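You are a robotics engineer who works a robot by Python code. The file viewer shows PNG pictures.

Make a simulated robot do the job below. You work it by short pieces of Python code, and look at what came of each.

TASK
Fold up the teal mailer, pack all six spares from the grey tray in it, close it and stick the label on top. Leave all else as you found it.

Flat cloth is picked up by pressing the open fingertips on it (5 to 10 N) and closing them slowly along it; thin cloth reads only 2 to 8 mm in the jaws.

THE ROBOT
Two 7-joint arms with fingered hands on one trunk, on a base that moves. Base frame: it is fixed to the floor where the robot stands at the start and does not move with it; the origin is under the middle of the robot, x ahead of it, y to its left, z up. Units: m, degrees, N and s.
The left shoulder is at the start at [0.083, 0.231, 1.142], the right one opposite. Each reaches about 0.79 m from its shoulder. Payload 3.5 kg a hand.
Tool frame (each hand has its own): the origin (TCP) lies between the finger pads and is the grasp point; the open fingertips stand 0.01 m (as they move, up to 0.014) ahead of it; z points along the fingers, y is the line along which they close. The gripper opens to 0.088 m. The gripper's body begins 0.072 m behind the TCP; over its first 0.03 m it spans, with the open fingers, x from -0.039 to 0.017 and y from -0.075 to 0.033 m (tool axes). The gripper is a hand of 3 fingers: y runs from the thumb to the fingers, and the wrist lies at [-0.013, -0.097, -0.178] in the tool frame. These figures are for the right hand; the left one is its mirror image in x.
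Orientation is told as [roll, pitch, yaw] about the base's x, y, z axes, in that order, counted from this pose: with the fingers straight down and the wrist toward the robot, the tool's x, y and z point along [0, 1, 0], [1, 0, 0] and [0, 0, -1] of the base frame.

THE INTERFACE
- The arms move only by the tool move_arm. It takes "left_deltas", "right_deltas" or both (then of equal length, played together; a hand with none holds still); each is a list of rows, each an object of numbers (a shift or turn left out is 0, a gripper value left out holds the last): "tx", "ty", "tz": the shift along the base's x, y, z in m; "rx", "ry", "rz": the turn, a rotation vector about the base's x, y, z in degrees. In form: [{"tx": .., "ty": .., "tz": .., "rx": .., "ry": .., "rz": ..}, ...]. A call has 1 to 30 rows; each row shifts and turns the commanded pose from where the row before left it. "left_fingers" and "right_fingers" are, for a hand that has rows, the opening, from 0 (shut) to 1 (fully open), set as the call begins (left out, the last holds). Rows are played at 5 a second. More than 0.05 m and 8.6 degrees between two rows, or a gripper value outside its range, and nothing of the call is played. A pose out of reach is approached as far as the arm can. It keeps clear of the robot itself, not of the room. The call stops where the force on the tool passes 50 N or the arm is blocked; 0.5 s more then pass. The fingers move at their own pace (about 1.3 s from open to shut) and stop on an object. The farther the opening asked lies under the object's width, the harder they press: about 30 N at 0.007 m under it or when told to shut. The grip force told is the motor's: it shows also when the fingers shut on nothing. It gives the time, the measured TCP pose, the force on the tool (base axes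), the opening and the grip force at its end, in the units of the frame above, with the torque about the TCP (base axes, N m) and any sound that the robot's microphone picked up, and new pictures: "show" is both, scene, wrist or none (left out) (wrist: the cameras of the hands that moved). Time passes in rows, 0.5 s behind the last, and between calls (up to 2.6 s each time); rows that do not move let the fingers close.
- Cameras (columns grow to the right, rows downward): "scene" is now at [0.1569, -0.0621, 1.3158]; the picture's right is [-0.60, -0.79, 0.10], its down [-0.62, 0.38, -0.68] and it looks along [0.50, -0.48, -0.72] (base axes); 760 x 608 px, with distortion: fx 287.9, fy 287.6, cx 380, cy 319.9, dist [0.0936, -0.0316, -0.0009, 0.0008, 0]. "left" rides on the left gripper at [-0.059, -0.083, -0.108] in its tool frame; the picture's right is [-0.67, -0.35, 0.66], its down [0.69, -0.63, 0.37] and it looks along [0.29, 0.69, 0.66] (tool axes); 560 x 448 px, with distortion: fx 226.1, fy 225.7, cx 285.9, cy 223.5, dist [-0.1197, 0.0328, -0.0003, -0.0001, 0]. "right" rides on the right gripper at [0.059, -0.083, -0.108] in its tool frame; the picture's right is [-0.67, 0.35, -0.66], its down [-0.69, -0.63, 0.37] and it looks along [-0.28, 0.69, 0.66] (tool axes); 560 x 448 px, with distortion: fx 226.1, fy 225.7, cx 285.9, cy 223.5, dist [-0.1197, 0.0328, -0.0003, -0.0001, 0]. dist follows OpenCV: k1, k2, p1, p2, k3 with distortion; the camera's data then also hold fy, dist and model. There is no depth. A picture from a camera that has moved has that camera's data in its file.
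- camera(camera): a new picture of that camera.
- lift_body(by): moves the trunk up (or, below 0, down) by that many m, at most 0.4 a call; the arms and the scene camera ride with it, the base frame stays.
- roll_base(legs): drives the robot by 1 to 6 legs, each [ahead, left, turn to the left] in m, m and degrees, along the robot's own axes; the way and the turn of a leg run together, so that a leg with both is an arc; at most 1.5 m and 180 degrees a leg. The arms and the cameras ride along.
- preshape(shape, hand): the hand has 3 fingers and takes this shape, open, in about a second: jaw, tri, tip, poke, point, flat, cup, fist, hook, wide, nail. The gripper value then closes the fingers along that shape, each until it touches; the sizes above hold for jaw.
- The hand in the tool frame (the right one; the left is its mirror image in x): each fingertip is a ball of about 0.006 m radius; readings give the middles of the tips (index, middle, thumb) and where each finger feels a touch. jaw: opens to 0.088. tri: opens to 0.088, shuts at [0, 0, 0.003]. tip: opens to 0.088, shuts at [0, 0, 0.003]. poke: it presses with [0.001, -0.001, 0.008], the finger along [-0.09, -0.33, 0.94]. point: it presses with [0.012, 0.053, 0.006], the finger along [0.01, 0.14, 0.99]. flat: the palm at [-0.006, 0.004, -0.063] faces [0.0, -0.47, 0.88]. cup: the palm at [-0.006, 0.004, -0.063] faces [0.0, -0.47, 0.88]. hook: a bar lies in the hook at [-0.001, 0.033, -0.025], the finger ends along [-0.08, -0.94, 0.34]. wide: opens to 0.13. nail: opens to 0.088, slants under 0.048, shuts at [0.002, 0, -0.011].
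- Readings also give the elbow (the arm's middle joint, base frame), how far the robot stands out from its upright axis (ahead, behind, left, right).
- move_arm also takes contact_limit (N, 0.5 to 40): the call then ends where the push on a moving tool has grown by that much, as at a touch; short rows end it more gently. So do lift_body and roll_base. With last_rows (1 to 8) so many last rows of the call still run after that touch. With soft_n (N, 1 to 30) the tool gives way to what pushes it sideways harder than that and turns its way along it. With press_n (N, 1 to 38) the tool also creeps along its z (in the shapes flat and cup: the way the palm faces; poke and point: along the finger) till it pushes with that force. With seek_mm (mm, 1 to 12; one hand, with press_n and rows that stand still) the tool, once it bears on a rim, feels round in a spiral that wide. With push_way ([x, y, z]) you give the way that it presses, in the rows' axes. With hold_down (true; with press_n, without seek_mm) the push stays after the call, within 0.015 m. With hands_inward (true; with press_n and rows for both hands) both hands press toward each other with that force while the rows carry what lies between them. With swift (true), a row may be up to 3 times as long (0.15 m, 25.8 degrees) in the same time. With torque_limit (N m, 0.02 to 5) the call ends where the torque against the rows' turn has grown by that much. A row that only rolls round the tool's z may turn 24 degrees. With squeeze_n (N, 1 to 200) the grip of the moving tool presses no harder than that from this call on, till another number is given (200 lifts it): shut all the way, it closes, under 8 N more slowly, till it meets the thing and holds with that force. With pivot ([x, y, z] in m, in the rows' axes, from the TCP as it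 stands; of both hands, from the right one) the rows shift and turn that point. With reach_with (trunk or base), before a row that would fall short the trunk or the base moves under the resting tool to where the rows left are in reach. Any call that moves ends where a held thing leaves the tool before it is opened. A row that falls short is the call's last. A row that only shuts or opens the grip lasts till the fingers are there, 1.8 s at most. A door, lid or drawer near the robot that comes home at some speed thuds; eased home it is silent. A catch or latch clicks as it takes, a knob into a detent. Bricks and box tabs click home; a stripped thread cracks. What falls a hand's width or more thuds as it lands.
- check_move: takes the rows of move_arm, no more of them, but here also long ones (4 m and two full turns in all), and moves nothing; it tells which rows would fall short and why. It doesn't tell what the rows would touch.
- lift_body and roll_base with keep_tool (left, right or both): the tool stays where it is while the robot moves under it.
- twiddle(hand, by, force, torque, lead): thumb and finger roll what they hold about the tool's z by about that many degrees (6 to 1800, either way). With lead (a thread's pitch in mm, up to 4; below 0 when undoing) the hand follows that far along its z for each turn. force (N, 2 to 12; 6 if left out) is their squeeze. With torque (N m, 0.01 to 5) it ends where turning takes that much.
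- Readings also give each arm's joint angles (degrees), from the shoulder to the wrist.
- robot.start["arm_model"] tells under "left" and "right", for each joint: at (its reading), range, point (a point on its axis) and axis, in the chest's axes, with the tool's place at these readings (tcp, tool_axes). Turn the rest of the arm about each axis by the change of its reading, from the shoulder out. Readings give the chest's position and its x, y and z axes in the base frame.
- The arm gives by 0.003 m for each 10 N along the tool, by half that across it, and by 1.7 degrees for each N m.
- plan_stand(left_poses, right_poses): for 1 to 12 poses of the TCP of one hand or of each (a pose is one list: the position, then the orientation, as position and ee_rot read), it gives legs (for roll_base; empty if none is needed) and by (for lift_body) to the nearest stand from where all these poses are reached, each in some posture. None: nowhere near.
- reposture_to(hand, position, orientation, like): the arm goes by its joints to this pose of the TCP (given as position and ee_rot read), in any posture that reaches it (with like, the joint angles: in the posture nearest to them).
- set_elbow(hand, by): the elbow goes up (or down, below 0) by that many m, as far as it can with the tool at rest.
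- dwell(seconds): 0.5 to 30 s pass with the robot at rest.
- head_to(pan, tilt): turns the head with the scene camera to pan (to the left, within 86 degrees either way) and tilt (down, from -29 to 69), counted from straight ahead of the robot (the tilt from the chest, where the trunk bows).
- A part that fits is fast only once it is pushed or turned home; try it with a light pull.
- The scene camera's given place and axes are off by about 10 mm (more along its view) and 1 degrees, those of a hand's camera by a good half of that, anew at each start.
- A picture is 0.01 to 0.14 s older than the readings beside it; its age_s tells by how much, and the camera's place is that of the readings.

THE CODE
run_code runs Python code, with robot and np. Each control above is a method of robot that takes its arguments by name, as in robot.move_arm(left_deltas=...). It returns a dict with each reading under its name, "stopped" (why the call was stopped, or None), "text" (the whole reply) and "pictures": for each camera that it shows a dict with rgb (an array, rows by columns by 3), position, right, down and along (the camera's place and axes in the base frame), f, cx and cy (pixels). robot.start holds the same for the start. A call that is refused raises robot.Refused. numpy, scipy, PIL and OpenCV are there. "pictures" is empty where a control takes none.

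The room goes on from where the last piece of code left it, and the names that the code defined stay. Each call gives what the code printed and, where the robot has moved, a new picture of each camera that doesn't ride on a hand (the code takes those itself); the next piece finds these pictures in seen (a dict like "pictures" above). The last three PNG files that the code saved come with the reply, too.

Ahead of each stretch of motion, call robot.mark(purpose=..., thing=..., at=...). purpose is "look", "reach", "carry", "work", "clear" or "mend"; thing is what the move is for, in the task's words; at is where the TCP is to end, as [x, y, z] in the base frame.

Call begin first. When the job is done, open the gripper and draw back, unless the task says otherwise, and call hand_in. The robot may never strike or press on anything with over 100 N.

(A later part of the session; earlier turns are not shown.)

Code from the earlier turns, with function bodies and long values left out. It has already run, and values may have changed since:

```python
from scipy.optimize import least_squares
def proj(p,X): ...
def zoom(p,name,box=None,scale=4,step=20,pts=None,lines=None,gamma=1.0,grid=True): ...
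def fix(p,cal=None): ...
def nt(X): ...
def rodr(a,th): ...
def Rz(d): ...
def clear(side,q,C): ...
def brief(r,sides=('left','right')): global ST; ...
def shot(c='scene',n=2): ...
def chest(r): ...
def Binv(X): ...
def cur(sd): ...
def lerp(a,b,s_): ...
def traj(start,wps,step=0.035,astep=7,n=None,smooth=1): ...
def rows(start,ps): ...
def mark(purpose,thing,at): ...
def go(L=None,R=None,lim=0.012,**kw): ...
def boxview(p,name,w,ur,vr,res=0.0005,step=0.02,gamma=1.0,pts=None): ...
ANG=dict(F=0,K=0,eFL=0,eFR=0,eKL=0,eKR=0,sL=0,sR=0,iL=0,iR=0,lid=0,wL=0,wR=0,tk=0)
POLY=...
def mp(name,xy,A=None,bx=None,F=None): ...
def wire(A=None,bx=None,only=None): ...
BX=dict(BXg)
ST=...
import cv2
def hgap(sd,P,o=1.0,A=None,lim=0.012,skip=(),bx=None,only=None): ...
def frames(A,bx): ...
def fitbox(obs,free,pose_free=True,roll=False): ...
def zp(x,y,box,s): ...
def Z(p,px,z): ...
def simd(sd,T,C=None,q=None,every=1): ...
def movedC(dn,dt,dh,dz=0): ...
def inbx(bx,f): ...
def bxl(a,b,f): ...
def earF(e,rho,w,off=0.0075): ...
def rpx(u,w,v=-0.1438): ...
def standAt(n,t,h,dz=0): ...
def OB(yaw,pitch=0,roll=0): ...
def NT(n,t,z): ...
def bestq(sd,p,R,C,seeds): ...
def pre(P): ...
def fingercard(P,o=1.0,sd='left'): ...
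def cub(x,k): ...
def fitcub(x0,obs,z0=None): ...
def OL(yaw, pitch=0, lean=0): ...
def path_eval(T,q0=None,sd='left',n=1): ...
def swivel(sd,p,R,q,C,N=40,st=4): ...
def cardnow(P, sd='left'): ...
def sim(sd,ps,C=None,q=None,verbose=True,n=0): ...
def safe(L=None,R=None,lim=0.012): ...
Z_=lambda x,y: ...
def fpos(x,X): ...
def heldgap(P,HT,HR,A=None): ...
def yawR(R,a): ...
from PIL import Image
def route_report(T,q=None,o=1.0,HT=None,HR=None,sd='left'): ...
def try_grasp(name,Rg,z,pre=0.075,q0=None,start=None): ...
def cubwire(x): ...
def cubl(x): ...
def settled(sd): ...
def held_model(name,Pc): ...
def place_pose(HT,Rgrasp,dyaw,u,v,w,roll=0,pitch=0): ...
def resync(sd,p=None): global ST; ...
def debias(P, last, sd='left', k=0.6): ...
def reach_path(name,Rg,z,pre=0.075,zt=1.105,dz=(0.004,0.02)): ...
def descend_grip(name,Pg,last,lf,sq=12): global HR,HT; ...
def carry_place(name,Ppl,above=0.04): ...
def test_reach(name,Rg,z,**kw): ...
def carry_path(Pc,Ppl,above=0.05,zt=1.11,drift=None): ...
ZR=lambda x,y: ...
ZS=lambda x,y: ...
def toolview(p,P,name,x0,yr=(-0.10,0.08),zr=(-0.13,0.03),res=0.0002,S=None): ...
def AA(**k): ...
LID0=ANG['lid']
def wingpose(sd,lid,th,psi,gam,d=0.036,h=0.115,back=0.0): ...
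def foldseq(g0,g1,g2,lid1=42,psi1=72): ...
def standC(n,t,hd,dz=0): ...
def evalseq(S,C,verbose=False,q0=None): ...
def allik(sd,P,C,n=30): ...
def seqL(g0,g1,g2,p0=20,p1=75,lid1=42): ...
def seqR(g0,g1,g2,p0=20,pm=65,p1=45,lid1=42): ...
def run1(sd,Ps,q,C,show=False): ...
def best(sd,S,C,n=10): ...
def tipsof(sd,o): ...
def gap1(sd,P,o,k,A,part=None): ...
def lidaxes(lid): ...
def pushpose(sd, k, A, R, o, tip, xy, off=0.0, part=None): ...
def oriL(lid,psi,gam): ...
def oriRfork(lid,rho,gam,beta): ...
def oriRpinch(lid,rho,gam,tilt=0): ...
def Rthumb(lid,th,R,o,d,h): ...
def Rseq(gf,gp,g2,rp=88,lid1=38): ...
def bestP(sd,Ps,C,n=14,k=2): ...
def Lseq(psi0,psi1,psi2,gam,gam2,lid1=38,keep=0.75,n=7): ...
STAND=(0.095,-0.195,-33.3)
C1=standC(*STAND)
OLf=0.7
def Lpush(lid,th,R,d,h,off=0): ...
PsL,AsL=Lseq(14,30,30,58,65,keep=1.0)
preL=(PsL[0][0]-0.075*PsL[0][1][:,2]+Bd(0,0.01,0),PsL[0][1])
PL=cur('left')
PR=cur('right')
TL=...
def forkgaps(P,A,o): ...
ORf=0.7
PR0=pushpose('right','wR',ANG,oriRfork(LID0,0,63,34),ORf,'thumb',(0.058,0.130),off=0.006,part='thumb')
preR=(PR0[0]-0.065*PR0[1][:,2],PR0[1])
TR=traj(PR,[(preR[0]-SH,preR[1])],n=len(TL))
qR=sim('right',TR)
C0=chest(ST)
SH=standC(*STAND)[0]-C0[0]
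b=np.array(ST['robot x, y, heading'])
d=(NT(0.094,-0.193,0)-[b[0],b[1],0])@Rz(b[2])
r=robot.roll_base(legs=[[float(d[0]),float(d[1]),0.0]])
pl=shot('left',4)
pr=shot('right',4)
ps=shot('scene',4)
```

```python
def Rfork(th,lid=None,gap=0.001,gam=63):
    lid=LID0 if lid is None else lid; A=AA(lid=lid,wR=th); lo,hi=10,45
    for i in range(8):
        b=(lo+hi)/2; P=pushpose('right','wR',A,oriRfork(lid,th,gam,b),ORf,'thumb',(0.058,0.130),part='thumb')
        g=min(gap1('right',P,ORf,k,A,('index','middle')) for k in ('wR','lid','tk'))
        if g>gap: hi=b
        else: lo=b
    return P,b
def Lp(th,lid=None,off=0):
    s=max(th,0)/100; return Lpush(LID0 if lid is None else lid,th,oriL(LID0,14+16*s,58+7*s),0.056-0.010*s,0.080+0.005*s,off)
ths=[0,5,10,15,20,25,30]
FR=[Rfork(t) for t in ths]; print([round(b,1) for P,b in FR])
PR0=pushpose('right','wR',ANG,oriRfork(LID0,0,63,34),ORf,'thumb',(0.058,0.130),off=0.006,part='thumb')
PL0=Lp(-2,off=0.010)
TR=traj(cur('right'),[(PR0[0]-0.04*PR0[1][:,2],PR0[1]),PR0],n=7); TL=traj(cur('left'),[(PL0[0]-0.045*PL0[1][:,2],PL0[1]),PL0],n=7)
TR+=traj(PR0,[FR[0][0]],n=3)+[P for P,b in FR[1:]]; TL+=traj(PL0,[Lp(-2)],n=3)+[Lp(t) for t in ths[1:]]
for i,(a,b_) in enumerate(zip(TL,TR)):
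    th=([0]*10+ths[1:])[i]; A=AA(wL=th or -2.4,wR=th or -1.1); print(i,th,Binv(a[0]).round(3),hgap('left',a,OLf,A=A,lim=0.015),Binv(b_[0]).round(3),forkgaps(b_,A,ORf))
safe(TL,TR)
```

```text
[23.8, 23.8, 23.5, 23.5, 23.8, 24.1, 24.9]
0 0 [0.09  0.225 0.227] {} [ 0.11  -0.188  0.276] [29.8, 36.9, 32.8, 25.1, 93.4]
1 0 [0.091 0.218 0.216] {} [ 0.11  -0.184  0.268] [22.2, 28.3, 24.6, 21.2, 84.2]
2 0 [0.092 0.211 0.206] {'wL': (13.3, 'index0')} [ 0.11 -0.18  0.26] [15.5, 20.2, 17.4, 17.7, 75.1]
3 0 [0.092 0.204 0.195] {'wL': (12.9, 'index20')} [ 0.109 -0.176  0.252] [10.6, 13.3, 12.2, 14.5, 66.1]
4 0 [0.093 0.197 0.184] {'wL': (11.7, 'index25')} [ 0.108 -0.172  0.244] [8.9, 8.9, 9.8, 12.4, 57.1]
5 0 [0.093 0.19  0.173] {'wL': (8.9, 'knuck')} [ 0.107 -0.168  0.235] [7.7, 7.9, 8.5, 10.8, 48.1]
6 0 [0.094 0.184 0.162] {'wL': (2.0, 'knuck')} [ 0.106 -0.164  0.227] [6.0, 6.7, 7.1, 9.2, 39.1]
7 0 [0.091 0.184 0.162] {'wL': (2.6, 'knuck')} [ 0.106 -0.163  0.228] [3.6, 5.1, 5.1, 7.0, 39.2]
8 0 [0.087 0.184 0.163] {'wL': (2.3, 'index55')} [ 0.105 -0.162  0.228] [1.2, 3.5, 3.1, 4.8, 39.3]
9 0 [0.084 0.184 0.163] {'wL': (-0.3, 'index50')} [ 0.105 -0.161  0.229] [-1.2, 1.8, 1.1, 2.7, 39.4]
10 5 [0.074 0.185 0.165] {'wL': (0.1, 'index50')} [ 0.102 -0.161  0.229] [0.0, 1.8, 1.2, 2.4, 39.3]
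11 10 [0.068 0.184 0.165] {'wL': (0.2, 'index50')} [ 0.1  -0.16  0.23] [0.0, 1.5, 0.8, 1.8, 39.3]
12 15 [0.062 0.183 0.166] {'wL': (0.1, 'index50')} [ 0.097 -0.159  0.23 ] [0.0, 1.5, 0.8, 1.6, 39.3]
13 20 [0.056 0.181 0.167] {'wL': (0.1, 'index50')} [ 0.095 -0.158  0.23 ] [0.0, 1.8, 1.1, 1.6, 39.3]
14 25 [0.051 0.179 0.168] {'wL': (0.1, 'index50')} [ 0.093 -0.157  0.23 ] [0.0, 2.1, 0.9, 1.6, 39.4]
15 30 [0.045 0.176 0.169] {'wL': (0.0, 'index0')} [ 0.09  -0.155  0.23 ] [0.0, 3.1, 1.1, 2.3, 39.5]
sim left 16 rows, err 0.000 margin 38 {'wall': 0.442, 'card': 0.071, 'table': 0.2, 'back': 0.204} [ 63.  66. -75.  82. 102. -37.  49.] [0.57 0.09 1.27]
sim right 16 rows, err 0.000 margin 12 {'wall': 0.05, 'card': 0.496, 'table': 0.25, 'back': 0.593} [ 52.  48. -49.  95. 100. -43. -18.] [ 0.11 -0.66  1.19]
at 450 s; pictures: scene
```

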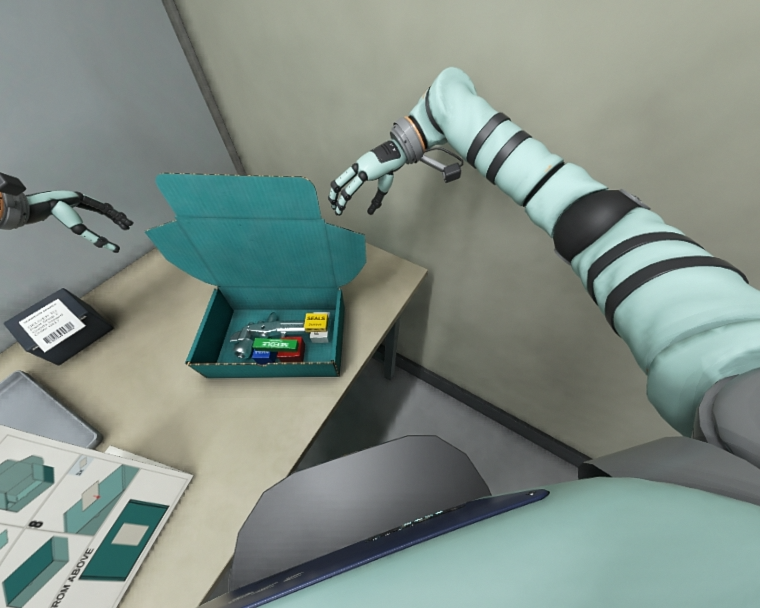

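```python
def Lp(th,lid=None,off=0,g0=38,p0=10):
    s=max(th,0)/100; k=np.clip((s-0.2)/0.8,0,1); return Lpush(LID0 if lid is None else lid,th,oriL(LID0,p0+(30-p0)*s,g0+(64-g0)*k),0.056-0.010*s,0.082+0.005*s,off)
C=chest(ST)
for g0,p0 in ((45,10),(38,10),(38,16),(32,14)):
    PL0=Lp(-2,off=0.010,g0=g0,p0=p0); T=traj(cur('left'),[(PL0[0]-0.045*PL0[1][:,2],PL0[1]),PL0],n=7)+[Lp(t,g0=g0,p0=p0) for t in range(0,101,10)]
    print(g0,p0,run1('left',T,np.array(ST['left_joint angles'],float),C)[:4],[hgap('left',P,OLf,lim=0.02).get('wL') for P in T[:7]])
    print('    ',[hgap('left',P,OLf,A=AA(wL=t),lim=0.015) for P,t in zip(T[7:],range(0,101,10))])
```

```text
45 10 (0.0, 23, 0.043, 14) [None, (19.1, 'index0'), (16.6, 'index0'), (13.0, 'index0'), (11.2, 'index0'), (10.2, 'index20'), (9.0, 'index35')]
     [{'wL': (0.1, 'index30')}, {'wL': (0.0, 'index30')}, {'wL': (0.0, 'index0')}, {'wL': (0.0, 'index0')}, {'wL': (0.0, 'index0')}, {'wL': (0.0, 'index0')}, {'wL': (0.0, 'index0')}, {'wL': (0.0, 'index0')}, {'wL': (0.0, 'index0')}, {'wL': (0.0, 'index0')}, {'wL': (0.0, 'index0')}]
38 10 (0.0, 17, 0.03, 18) [None, None, (19.0, 'index0'), (17.2, 'index0'), (12.2, 'index0'), (10.7, 'index10'), (9.1, 'index30')]
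     [{'wL': (0.0, 'index25')}, {'wL': (0.0, 'index25')}, {'wL': (0.0, 'index0')}, {'wL': (0.0, 'index0')}, {'wL': (0.0, 'index0')}, {'wL': (0.0, 'index0')}, {'wL': (0.0, 'index0')}, {'wL': (0.0, 'index0')}, {'wL': (0.0, 'index0')}, {'wL': (0.0, 'index0')}, {'wL': (0.0, 'index0')}]
38 16 (0.0, 23, 0.03, 17) [None, None, (18.2, 'index0'), (16.1, 'index0'), (11.5, 'index0'), (10.4, 'index15'), (8.8, 'index35')]
     [{'wL': (0.1, 'index30')}, {'wL': (0.0, 'index25')}, {'wL': (0.0, 'index25')}, {'wL': (0.0, 'index0')}, {'wL': (0.0, 'index0')}, {'wL': (0.0, 'index0')}, {'wL': (0.0, 'index0')}, {'wL': (0.0, 'index0')}, {'wL': (0.0, 'index0')}, {'wL': (0.0, 'index0')}, {'wL': (0.0, 'index0')}]
32 14 (0.0, 15, 0.016, 22) [None, None, (19.7, 'index0'), (18.1, 'index0'), (13.7, 'index0'), (10.7, 'index5'), (9.0, 'index30')]
     [{'wL': (0.1, 'index25')}, {'wL': (0.0, 'index25')}, {'wL': (0.0, 'index25')}, {'wL': (0.0, 'index0')}, {'wL': (0.0, 'index0')}, {'wL': (0.0, 'index0')}, {'wL': (0.0, 'index0')}, {'wL': (0.0, 'index0')}, {'wL': (0.0, 'index0')}, {'wL': (0.0, 'index0')}, {'wL': (0.0, 'index0')}]
at 450 s; pictures: none, as the robot has not moved
```

```python
def Lp(th,lid=None,off=0,g0=45,p0=12):
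    s=max(th,0)/100; k=np.clip((s-0.2)/0.8,0,1); return Lpush(LID0 if lid is None else lid,th,oriL(LID0,p0+(30-p0)*s,g0+(64-g0)*k),0.056-0.010*s,0.082+0.005*s,off)
PL0=Lp(-2,off=0.010)
TL=traj(cur('left'),[(PL0[0]-0.04*PL0[1][:,2],PL0[1]),PL0],n=7)+traj(PL0,[Lp(-2)],n=3)+[Lp(t) for t in ths[1:]]
mark('work','lid wings of the mailer',TL[-1][0])
r=go(L=TL,R=TR)
def look3(A=None,sbox=(120,150,400,400),gamma=0.8):
    global pl,pr,ps
    pl=shot('left',3); pr=shot('right',3); ps=shot('scene',4); old=dict(ANG)
    if A: ANG.update(A)
    Wd=wire(); ANG.update(old)
    zoom(pl,'/tmp/z1.png',box=(0,0,560,448),scale=2,step=40,gamma=gamma,lines=[proj(fix(pl),w) for w in Wd])
    zoom(pr,'/tmp/z2.png',box=(0,0,560,448),scale=2,step=40,gamma=gamma,lines=[proj(fix(pr),w) for w in Wd])
    zoom(ps,'/tmp/z3.png',box=sbox,scale=4,step=20,gamma=gamma,lines=[proj(fix(ps),w) for w in Wd])
look3(dict(wL=30,wR=30))
```

```text
sim left 16 rows, err 0.000 margin 25 {'wall': 0.455, 'card': 0.043, 'table': 0.192, 'back': 0.198} [ 53.  65. -64.  77. 123. -36.  29.] [0.56 0.1  1.24]
sim right 16 rows, err 0.000 margin 12 {'wall': 0.05, 'card': 0.496, 'table': 0.25, 'back': 0.593} [ 52.  48. -49.  95. 100. -43. -18.] [ 0.11 -0.66  1.19]
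t 453.3 stopped: None
  left [0.7483, -0.2611, 1.0227] [-40.9, 5.9, -31.7] F [2.4, -0.3, -0.7] T [0.0, 0.01, 0.05] gap 0.0592 0.1 jaw
    q [53.3, 66.0, -63.6, 78.1, 122.3, -36.2, 29.7] elb [0.5611, 0.1026, 1.2385] {'wall': 0.497, 'card': 0.061, 'table': 0.204, 'back': 0.265}
  right [0.5242, -0.5108, 1.0837] [-5.6, -23.8, 35.8] F [-1.8, -0.7, -0.6] T [-0.05, -0.04, 0.2] gap 0.0481 5.3 jaw
    q [49.0, 44.9, -43.0, 96.3, 97.9, -48.8, -15.9] elb [0.1103, -0.6477, 1.1687] {'wall': 0.142, 'card': 0.492, 'table': 0.259, 'back': 0.602}
  >> left_touch: [[-0.0105, 0.031, -0.0363], [0.0086, 0.0325, 0.0025], -]
  >> right_touch: [-, [-0.0128, 0.033, 0.0056], [0.0046, -0.0258, 0.0033]]
  >> left joints allow a turn about the tool's z of: [60.0, -110.0]
  >> right joints allow a turn about the tool's z of: [140.0, -220.0]
    box left [0.0435 0.1785 0.1707] miss mm [0.3 2.9 0.8]
    box right [ 0.0874 -0.1541  0.2317] miss mm [-0.7  2.9  1.3]
at 453 s; pictures: scene, z1.png, z2.png, z3.png
```

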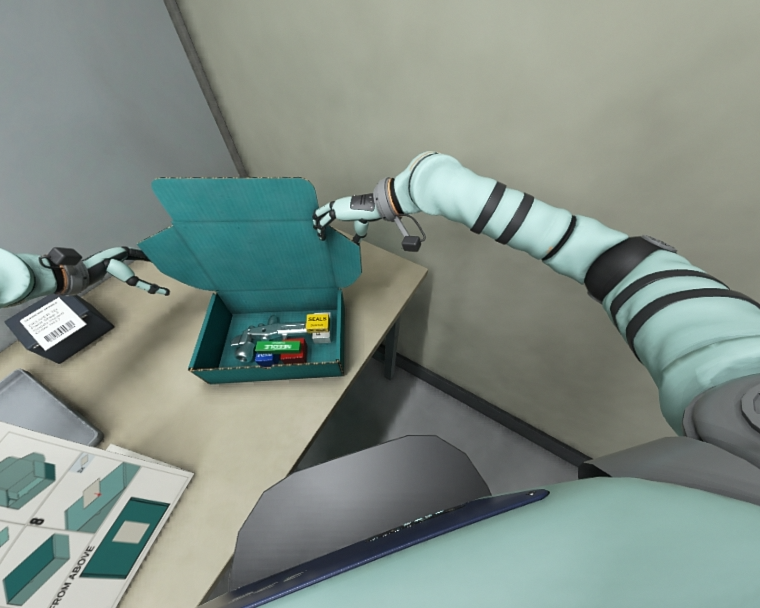

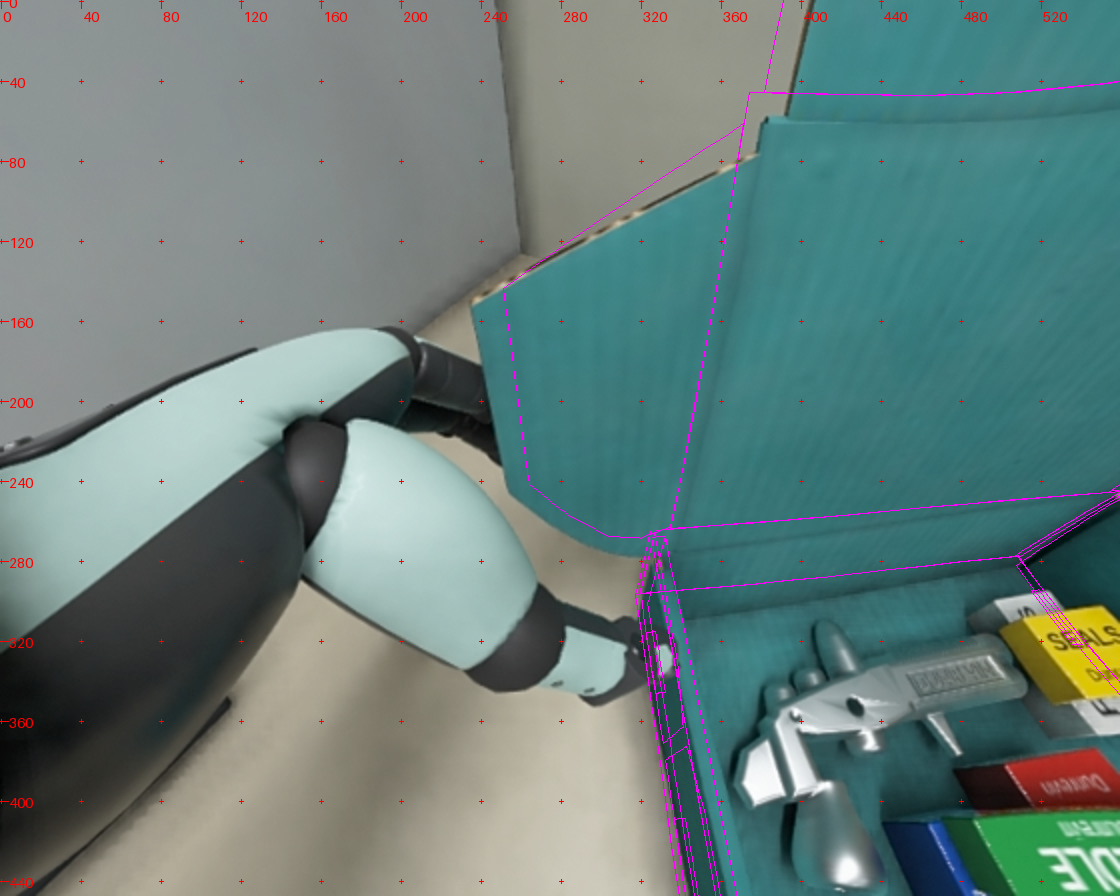

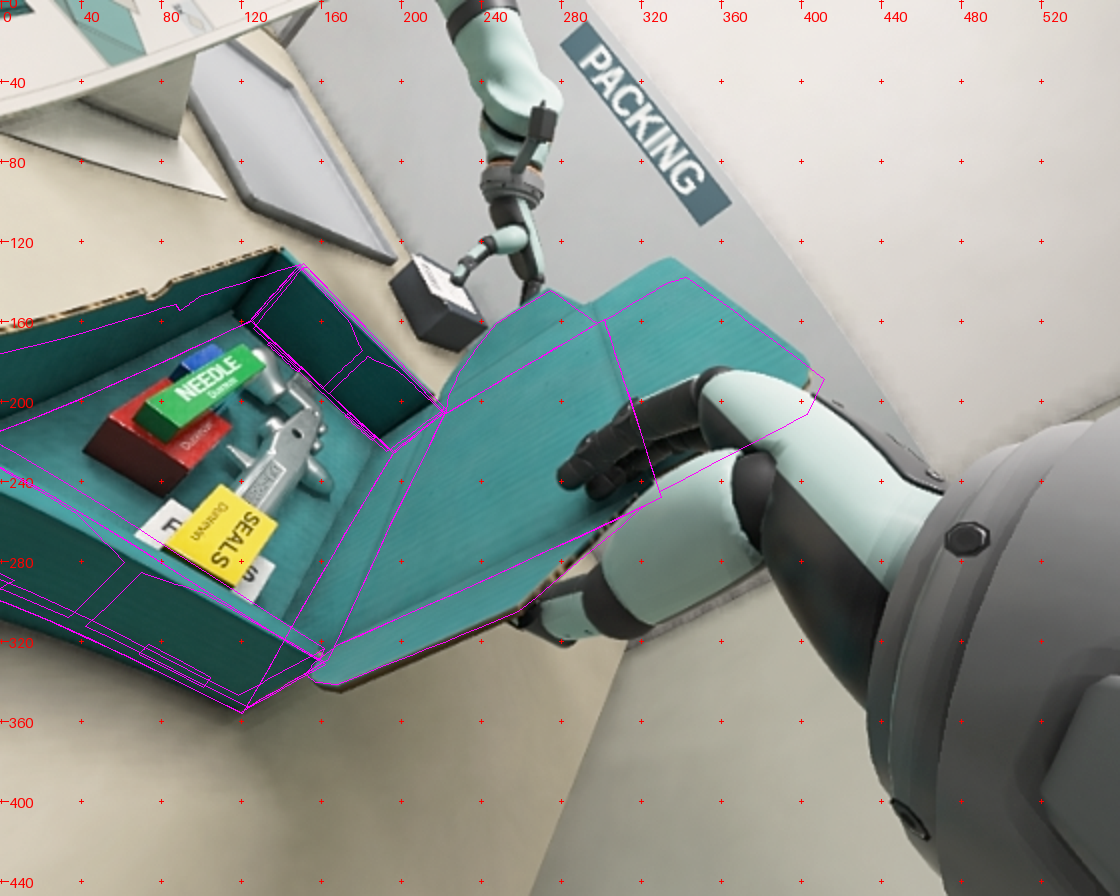

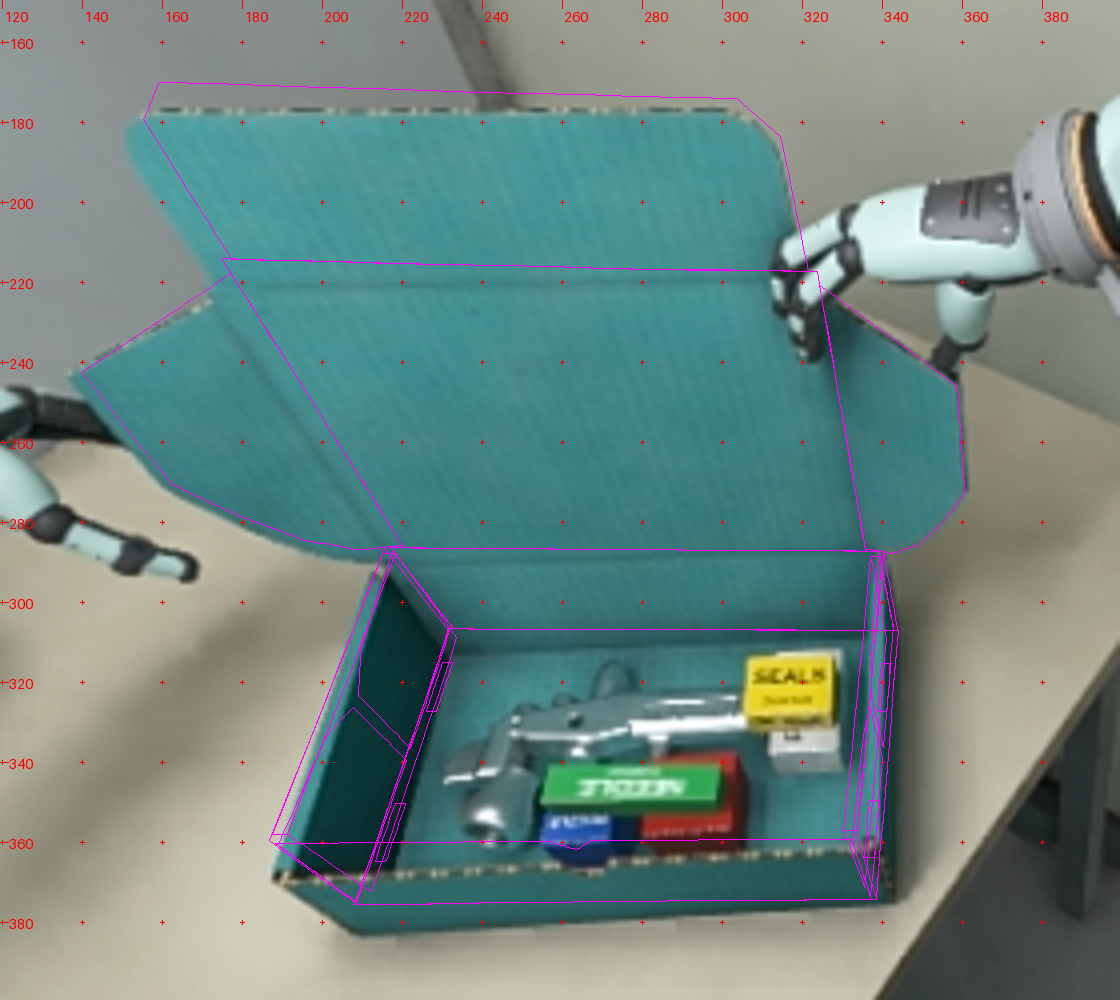

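```python
Z2=lambda x,y:zp(x,y,(0,0),2); ZS=lambda x,y:zp(x,y,(120,150),4)
obs=[(ps,'wL',(0.074,-0.146),ZS(70,375)),(ps,'wL',(0.074,-0.08),ZS(172,492)),(ps,'lid',(0.181,0.132),ZS(205,285)),(ps,'lid',(0,0.132),ZS(392,565)),(ps,'lid',(0,-0.132),ZS(865,555)),(ps,'wR',(0.074,0.146),ZS(960,383)),(ps,'wR',(0.074,0.08),ZS(967,490)),
 (ps,'F',(0.0815,-0.1397),ZS(283,881)),(ps,'F',(0.0815,0.1397),ZS(885,850)),(ps,'base',(-0.095,0.142,-0.0024),ZS(358,934)),(ps,'base',(-0.095,-0.144,-0.0024),ZS(897,899)),
 (pl,'wL',(0.074,-0.146),Z2(473,304)),(pl,'wL',(0.074,-0.08),Z2(508,490)),(pl,'wL',(0,-0.174),Z2(758,153)),(pl,'lid',(0.181,0.132),Z2(765,118)),(pl,'lid',(0,0.132),Z2(668,553)),
 (pr,'F',(0.0815,-0.1397),Z2(277,250)),(pr,'F',(0.071,0),Z2(150,300)),(pr,'wL',(0.074,-0.146),Z2(548,290)),(pr,'tk',(0.0726,0.1226),Z2(668,258)),(pr,'wR',(0.074,0.08),Z2(520,608)),(pr,'lid',(0,-0.132),Z2(330,645))]
ANG.update(wL=20,wR=28); BXa=dict(BX)
fitbox(obs,['lid','wL','wR','tk'])
# edge-based refinement
def edgefit(pics,free,pose_free=True,iters=3,panels=('lid','wL','wR','tk','F','sL','sR'),verbose=True):
    data=[]
    for p in pics:
        a=p['rgb'].astype(np.float32); tl=((a[...,1]+a[...,2])/2-a[...,0])/(a.sum(2)/3+25)
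        data.append((fix(p),cv2.GaussianBlur(tl,(0,0),0.7)))
    E=[]
    for k in panels:
        Pl=np.array(POLY[k]); c=Pl.mean(0)
        for a,b in zip(Pl,np.roll(Pl,-1,0)):
            if abs(a[0])+abs(b[0])<1e-6 and k in('lid','wL','wR','tk'): continue
            L=np.linalg.norm(b-a); nv=np.array([b[1]-a[1],a[0]-b[0]])/L; nv*=np.sign(nv@((a+b)/2-c))
            for s in np.arange(0.004,L-0.003,0.006): E.append((k,a+(b-a)*s/L,(b-a)/L,nv))
    x=np.array([ANG[k] for k in free]+([BX['c'][0]*100,BX['c'][1]*100,BX['psi']] if pose_free else []),float)
    def un(x):
        A=dict(ANG); A.update(zip(free,x)); bx=dict(BX)
        if pose_free: bx.update(c=np.array([x[-3]/100,x[-2]/100,BX['c'][2]]),psi=x[-1])
        return A,bx
    K=np.array([e[0] for e in E]); XY=np.array([e[1] for e in E]); TG=np.array([e[2] for e in E]); NV=np.array([e[3] for e in E])
    def pts(x,XY):
        F=frames(*un(x)); X=np.zeros((len(XY),3))
        for k in panels: X[K==k]=mp(k,np.c_[XY[K==k],np.full((K==k).sum(),-0.0012)],F=F)
        return X
    for it in range(iters):
        M=[]; R_=[7,4,3][min(it,2)]
        for pf,tl in data:
            u=proj(pf,pts(x,XY)); t=proj(pf,pts(x,XY+0.001*TG))-u; o=proj(pf,pts(x,XY+0.001*NV))-u
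            nv=np.c_[t[:,1],-t[:,0]]; nv/=np.linalg.norm(nv,axis=1)[:,None]+1e-9; nv*=np.sign((nv*o).sum(1))[:,None]
            ss=np.arange(-R_-2,R_+2.01,0.25); U=np.nan_to_num(u[:,None]+ss[None,:,None]*nv[:,None],nan=-50).astype(np.float32)
            V=cv2.remap(tl,U[...,0],U[...,1],cv2.INTER_LINEAR,borderMode=cv2.BORDER_CONSTANT,borderValue=np.nan); g=V[:,:-4]-V[:,4:]; g=np.nan_to_num(g); j=g.argmax(1)
            ok=np.isfinite(V).all(1)&(V[:,0]>0.3)&(V[:,-1]<0.06)&(g.max(1)>0.08)
            M.append((ok,u+ss[j+2][:,None]*nv,nv))
        f=lambda x:np.concatenate([((proj(pf,pts(x,XY)[ok])-m[ok])*nv[ok]).sum(1) for (pf,_),(ok,m,nv) in zip(data,M) if ok.any()]+[(x-x00)*0.02])
        x00=x.copy(); o_=least_squares(f,x,loss='cauchy',f_scale=0.8); x=o_.x
    A,bx=un(x); ANG.update({k:round(float(v),1) for k,v in A.items()}); BX.update(bx)
    if verbose: print('edgefit',{k:ANG[k] for k in free},BX['c'].round(4),round(float(BX['psi']),2),'nt',nt(BX['c']),'n',[{str(k):int((K[ok]==k).sum()) for k in panels if (K[ok]==k).any()} for ok,_,_ in M],'med',np.median(np.abs(o_.fun)).round(2))
edgefit([ps,pl,pr],['lid','wL','wR','tk'])
def show3(sbox=(120,150,400,400),gamma=0.8):
    Wd=wire()
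    zoom(pl,'/tmp/z1.png',box=(0,0,560,448),scale=2,step=40,gamma=gamma,lines=[proj(fix(pl),w) for w in Wd])
    zoom(pr,'/tmp/z2.png',box=(0,0,560,448),scale=2,step=40,gamma=gamma,lines=[proj(fix(pr),w) for w in Wd])
    zoom(ps,'/tmp/z3.png',box=sbox,scale=4,step=20,gamma=gamma,lines=[proj(fix(ps),w) for w in Wd])
def inpanel(sd,k):
    P=cur(sd); F=frames(ANG,BX)[k]; return ((P[0]+np.array(ST[sd+'_fingertips'])@P[1].T-F[:3,3])@F[:3,:3]).round(4)
print('L in wL',inpanel('left','wL'),'\nR in wR',inpanel('right','wR'),ST['right_fingertips'])
show3()
```

```text
{'lid': -7.6, 'wL': 13.8, 'wR': 34.7, 'tk': 6.4} {'c': array([ 0.5738, -0.3403,  0.852 ]), 'psi': np.float64(-45.8993), 'roll': np.float64(0.0)} nt [ 0.51  -0.43   0.852] res [ 0.9  3.7  1.1  2.1  0.4  2.   1.7  1.2  3.7  3.2  2.   2.5  1.6  6.3  5.6  6.2  0.4  1.8  0.4  0.9 97.2  0.9]
edgefit {'lid': -5.1, 'wL': 12.1, 'wR': 30.1, 'tk': -0.5} [ 0.5752 -0.3397  0.852 ] -46.49 nt [ 0.511 -0.43   0.852] n [{'lid': 1, 'wL': 33, 'wR': 33, 'tk': 57, 'F': 69, 'sL': 40, 'sR': 41}, {'lid': 1, 'wL': 37, 'tk': 3, 'sL': 28, 'sR': 2}, {'lid': 3, 'wL': 36, 'wR': 28, 'tk': 52, 'F': 38, 'sL': 33, 'sR': 29}] med 0.5
L in wL [[ 0.051  -0.0857 -0.0106]
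 [ 0.0613 -0.0766 -0.0101]
 [ 0.0508 -0.0847  0.0636]] 
R in wR [[ 0.0061  0.1563  0.017 ]
 [-0.0033  0.1609  0.0069]
 [ 0.049   0.1342 -0.0095]] [[0.0052, 0.0267, 0.0025], [-0.0081, 0.0326, 0.0026], [-0.001, -0.028, 0.0032]]
at 453 s; pictures: z1.png, z2.png, z3.png
```

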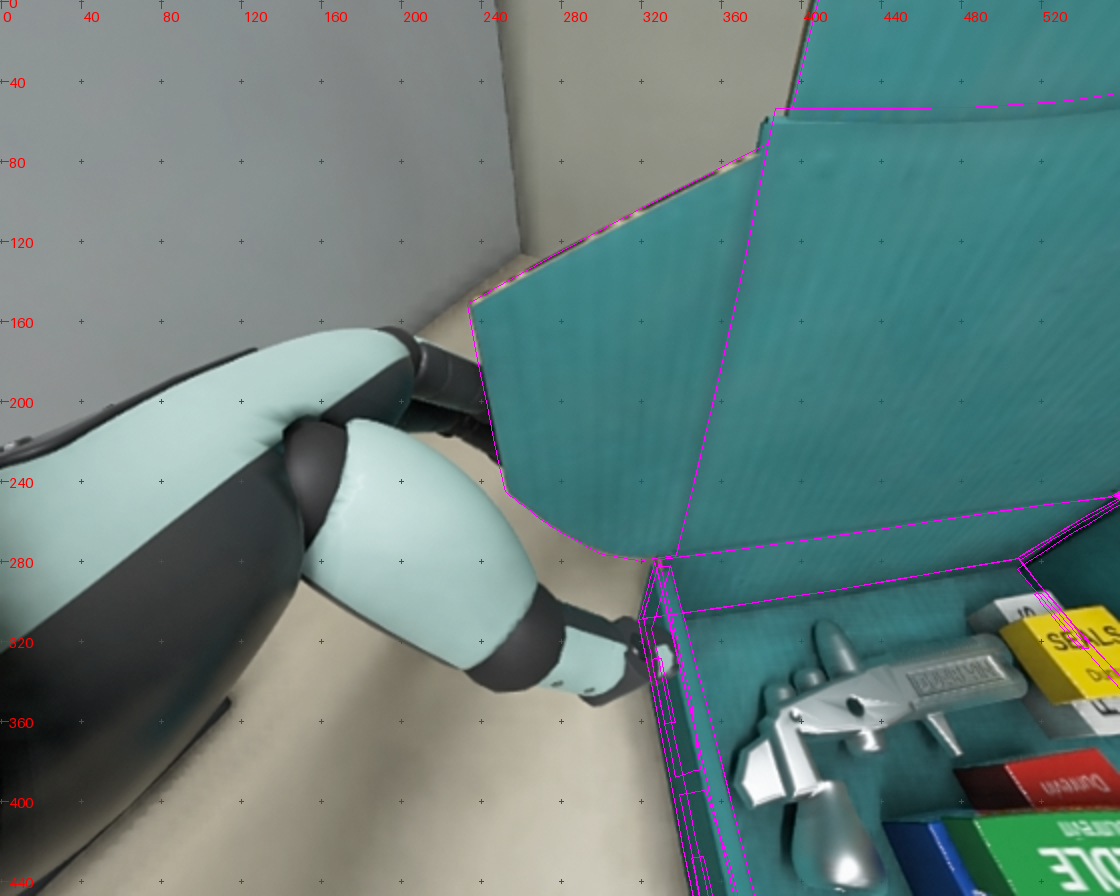

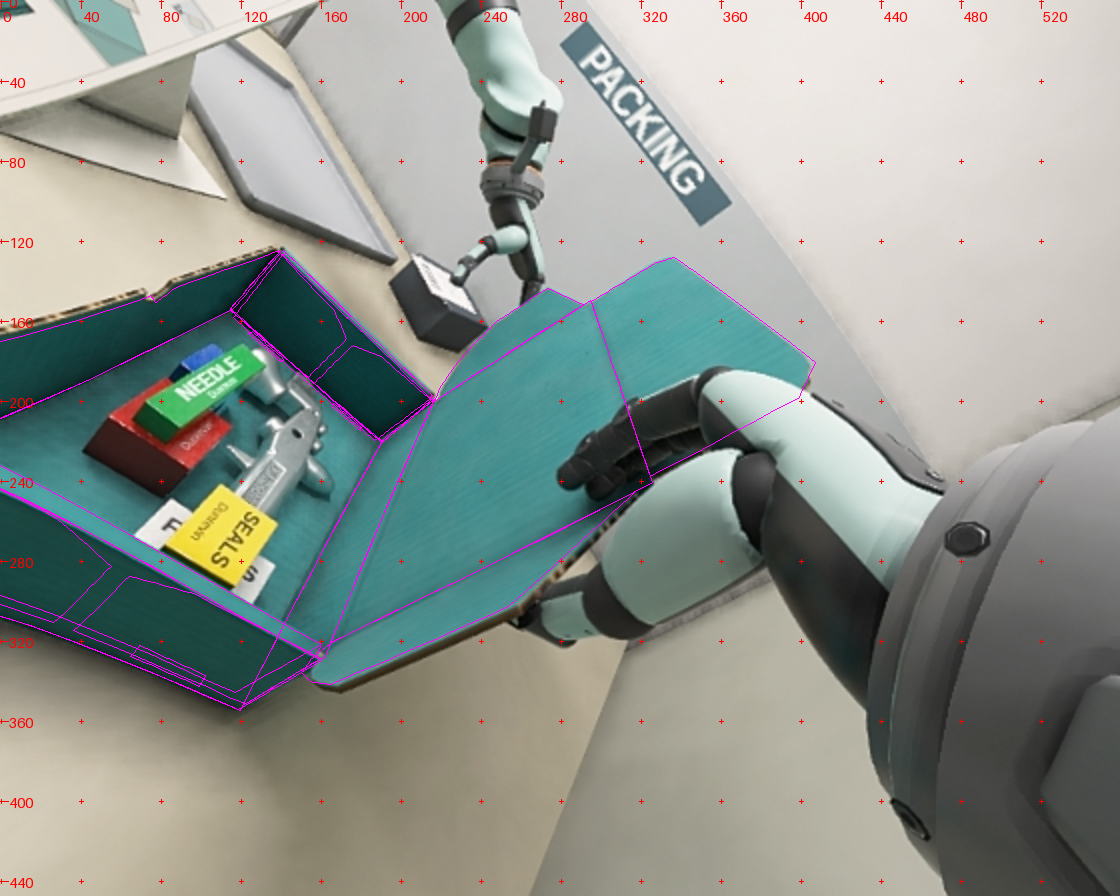

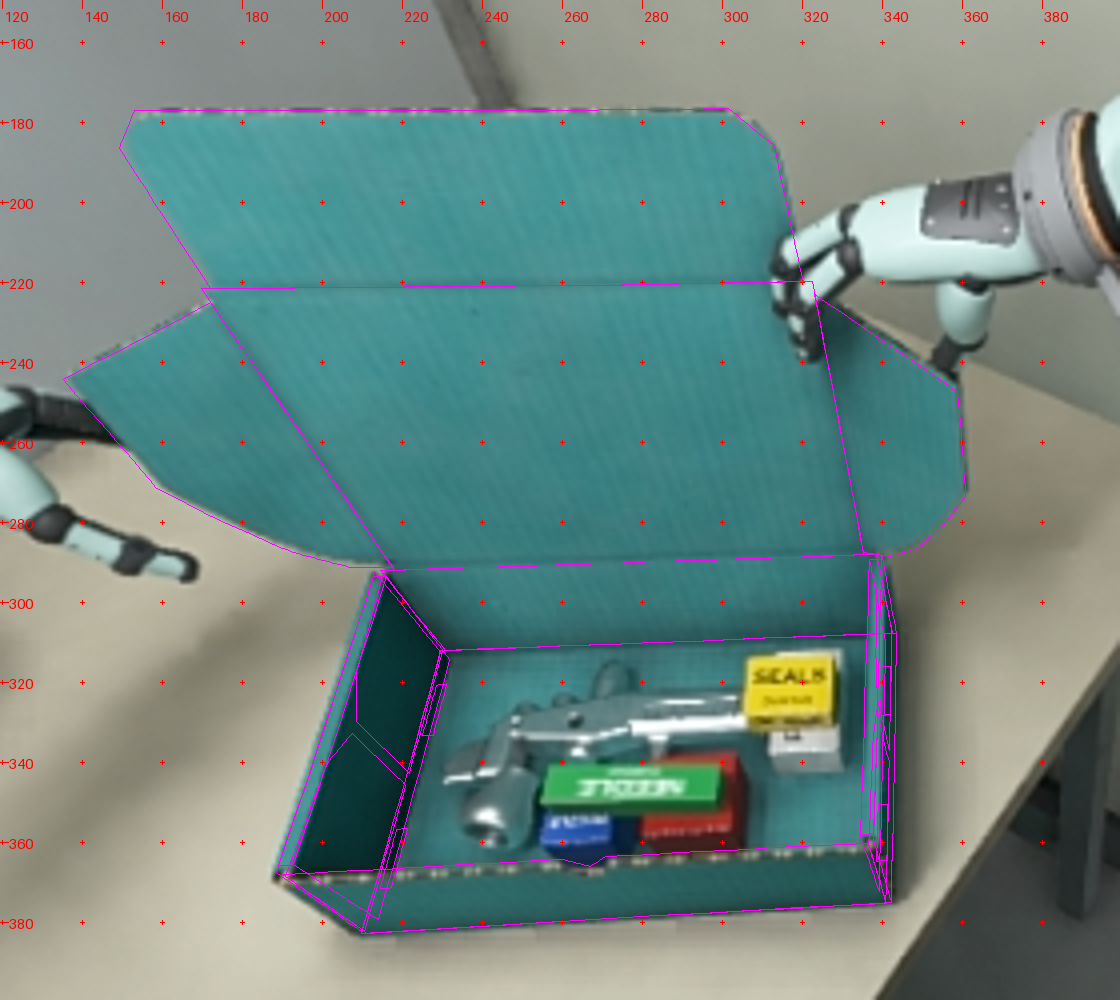

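```python
LID0=ANG['lid']
def about(P,pt,ax,deg):
    Q=rodr(ax/np.linalg.norm(ax),np.radians(deg)); return (pt+Q@(P[0]-pt),Q@P[1])
def creaseR(): return mp('wR',(0,0))[0],-lidaxes(ANG['lid'])[0]
PR=cur('right'); PL=cur('left')
RLa=PL[1]; RLb=oriL(LID0,21,52)
n=8; TL=[]; TR=[]
for i in range(1,n+1):
    s=i/n; th=13+37*s
    TL.append(Lpush(LID0,th,lerp((PL[0],RLa),(PL[0],RLb),s)[1],0.051-0.006*s,0.086))
    TR.append(about(PR,*creaseR(),20*s))
print([ (Binv(P[0])*1000).round(0).tolist() for P in [PL]+TL]); print([(Binv(P[0])*1000).round(0).tolist() for P in [PR]+TR])
print([hgap('left',P,OLf,A=AA(wL=13+37*(i+1)/n),lim=0.012) for i,P in enumerate(TL)])
mark('work','lid wings of the mailer',TL[-1][0])
r=go(L=TL,R=TR)
pl=shot('left',3); pr=shot('right',3); ps=shot('scene',4)
ANG.update(wL=46,wR=50); edgefit([ps,pl,pr],['lid','wL','wR','tk'],iters=4); edgefit([ps,pl,pr],['lid','wL','wR','tk'])
print('L in wL',inpanel('left','wL'),'\nR in wR',inpanel('right','wR'),ST['right_fingertips'])
show3()
```

```text
[[62.0, 180.0, 171.0], [56.0, 178.0, 171.0], [52.0, 176.0, 171.0], [48.0, 174.0, 172.0], [45.0, 171.0, 172.0], [42.0, 169.0, 172.0], [39.0, 166.0, 172.0], [36.0, 163.0, 172.0], [34.0, 160.0, 172.0]]
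[[89.0, -155.0, 232.0], [88.0, -154.0, 232.0], [87.0, -153.0, 232.0], [86.0, -153.0, 232.0], [85.0, -152.0, 232.0], [84.0, -151.0, 232.0], [84.0, -150.0, 232.0], [83.0, -149.0, 232.0], [82.0, -148.0, 232.0]]
[{'wL': (0.0, 'index40')}, {'wL': (0.0, 'index0')}, {'wL': (0.0, 'index0')}, {'wL': (0.0, 'index0')}, {'wL': (0.0, 'index0')}, {'wL': (0.0, 'index0')}, {'wL': (0.0, 'index0')}, {'wL': (0.0, 'index0')}]
sim left 8 rows, err 0.000 margin 44 {'wall': 0.498, 'card': 0.06, 'table': 0.202, 'back': 0.27} [ 60.  73. -78.  95.  88. -24.  66.] [0.56 0.12 1.28]
sim right 8 rows, err 0.000 margin 36 {'wall': 0.141, 'card': 0.468, 'table': 0.257, 'back': 0.598} [ 46.  42. -43. 108.  60. -56.  29.] [ 0.11 -0.64  1.15]
t 455.5 stopped: None
  left [0.713, -0.2546, 1.0253] [-36.5, 4.5, -25.4] F [3.2, 1.5, -0.4] T [-0.04, 0.04, 0.06] gap 0.06 0.0 jaw
    q [60.2, 73.5, -78.0, 94.8, 88.1, -23.8, 65.9] elb [0.5587, 0.1227, 1.281] {'wall': 0.511, 'card': 0.069, 'table': 0.209, 'back': 0.309}
  right [0.5244, -0.5023, 1.0839] [-6.0, -22.0, 15.8] F [-1.7, -0.6, 1.2] T [-0.05, -0.04, 0.15] gap 0.0595 0.4 jaw
    q [45.5, 41.6, -42.7, 107.6, 59.2, -56.2, 29.2] elb [0.1059, -0.6399, 1.1511] {'wall': 0.156, 'card': 0.467, 'table': 0.261, 'back': 0.599}
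  >> left_touch: [[-0.0112, 0.0254, -0.0478], -, -]
  >> right_touch: [-, [-0.0121, 0.0409, 0.006], [0.0055, -0.0364, -0.0193]]
  >> left joints allow a turn about the tool's z of: [0.0, -120.0]
  >> right joints allow a turn about the tool's z of: [100.0, -250.0]
    box left [0.0331 0.1585 0.1733] miss mm [-1.5  0.   0.9]
    box right [ 0.0829 -0.1488  0.2319] miss mm [ 0.  -1.1 -0.4]
edgefit {'lid': -7.8, 'wL': 37.8, 'wR': 55.4, 'tk': 4.1} [ 0.5656 -0.3395  0.852 ] -43.74 nt [ 0.502 -0.428  0.852] n [{'lid': 1, 'wL': 34, 'wR': 28, 'tk': 58, 'F': 73, 'sL': 38, 'sR': 40}, {'lid': 2, 'wL': 33, 'tk': 3, 'sL': 29, 'sR': 3}, {'lid': 1, 'wL': 35, 'wR': 24, 'tk': 52, 'F': 7, 'sL': 30, 'sR': 27}] med 0.52
edgefit {'lid': -7.9, 'wL': 38.1, 'wR': 55.4, 'tk': 4.1} [ 0.5656 -0.3395  0.852 ] -43.73 nt [ 0.502 -0.428  0.852] n [{'lid': 1, 'wL': 34, 'wR': 28, 'tk': 58, 'F': 74, 'sL': 38, 'sR': 40}, {'lid': 2, 'wL': 32, 'tk': 3, 'sL': 29, 'sR': 3}, {'lid': 1, 'wL': 35, 'wR': 24, 'tk': 52, 'F': 7, 'sL': 30, 'sR': 27}] med 0.51
L in wL [[ 0.0408 -0.0868 -0.0091]
 [ 0.0515 -0.0784 -0.0114]
 [ 0.07   -0.0808  0.0603]] 
R in wR [[ 0.0031  0.1585  0.0241]
 [-0.0007  0.161   0.0134]
 [ 0.0586  0.1284 -0.0121]] [[0.0045, 0.0361, 0.0035], [-0.0072, 0.0357, 0.0032], [-0.0018, -0.0364, 0.0035]]
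at 456 s; pictures: scene, z1.png, z2.png, z3.png
```

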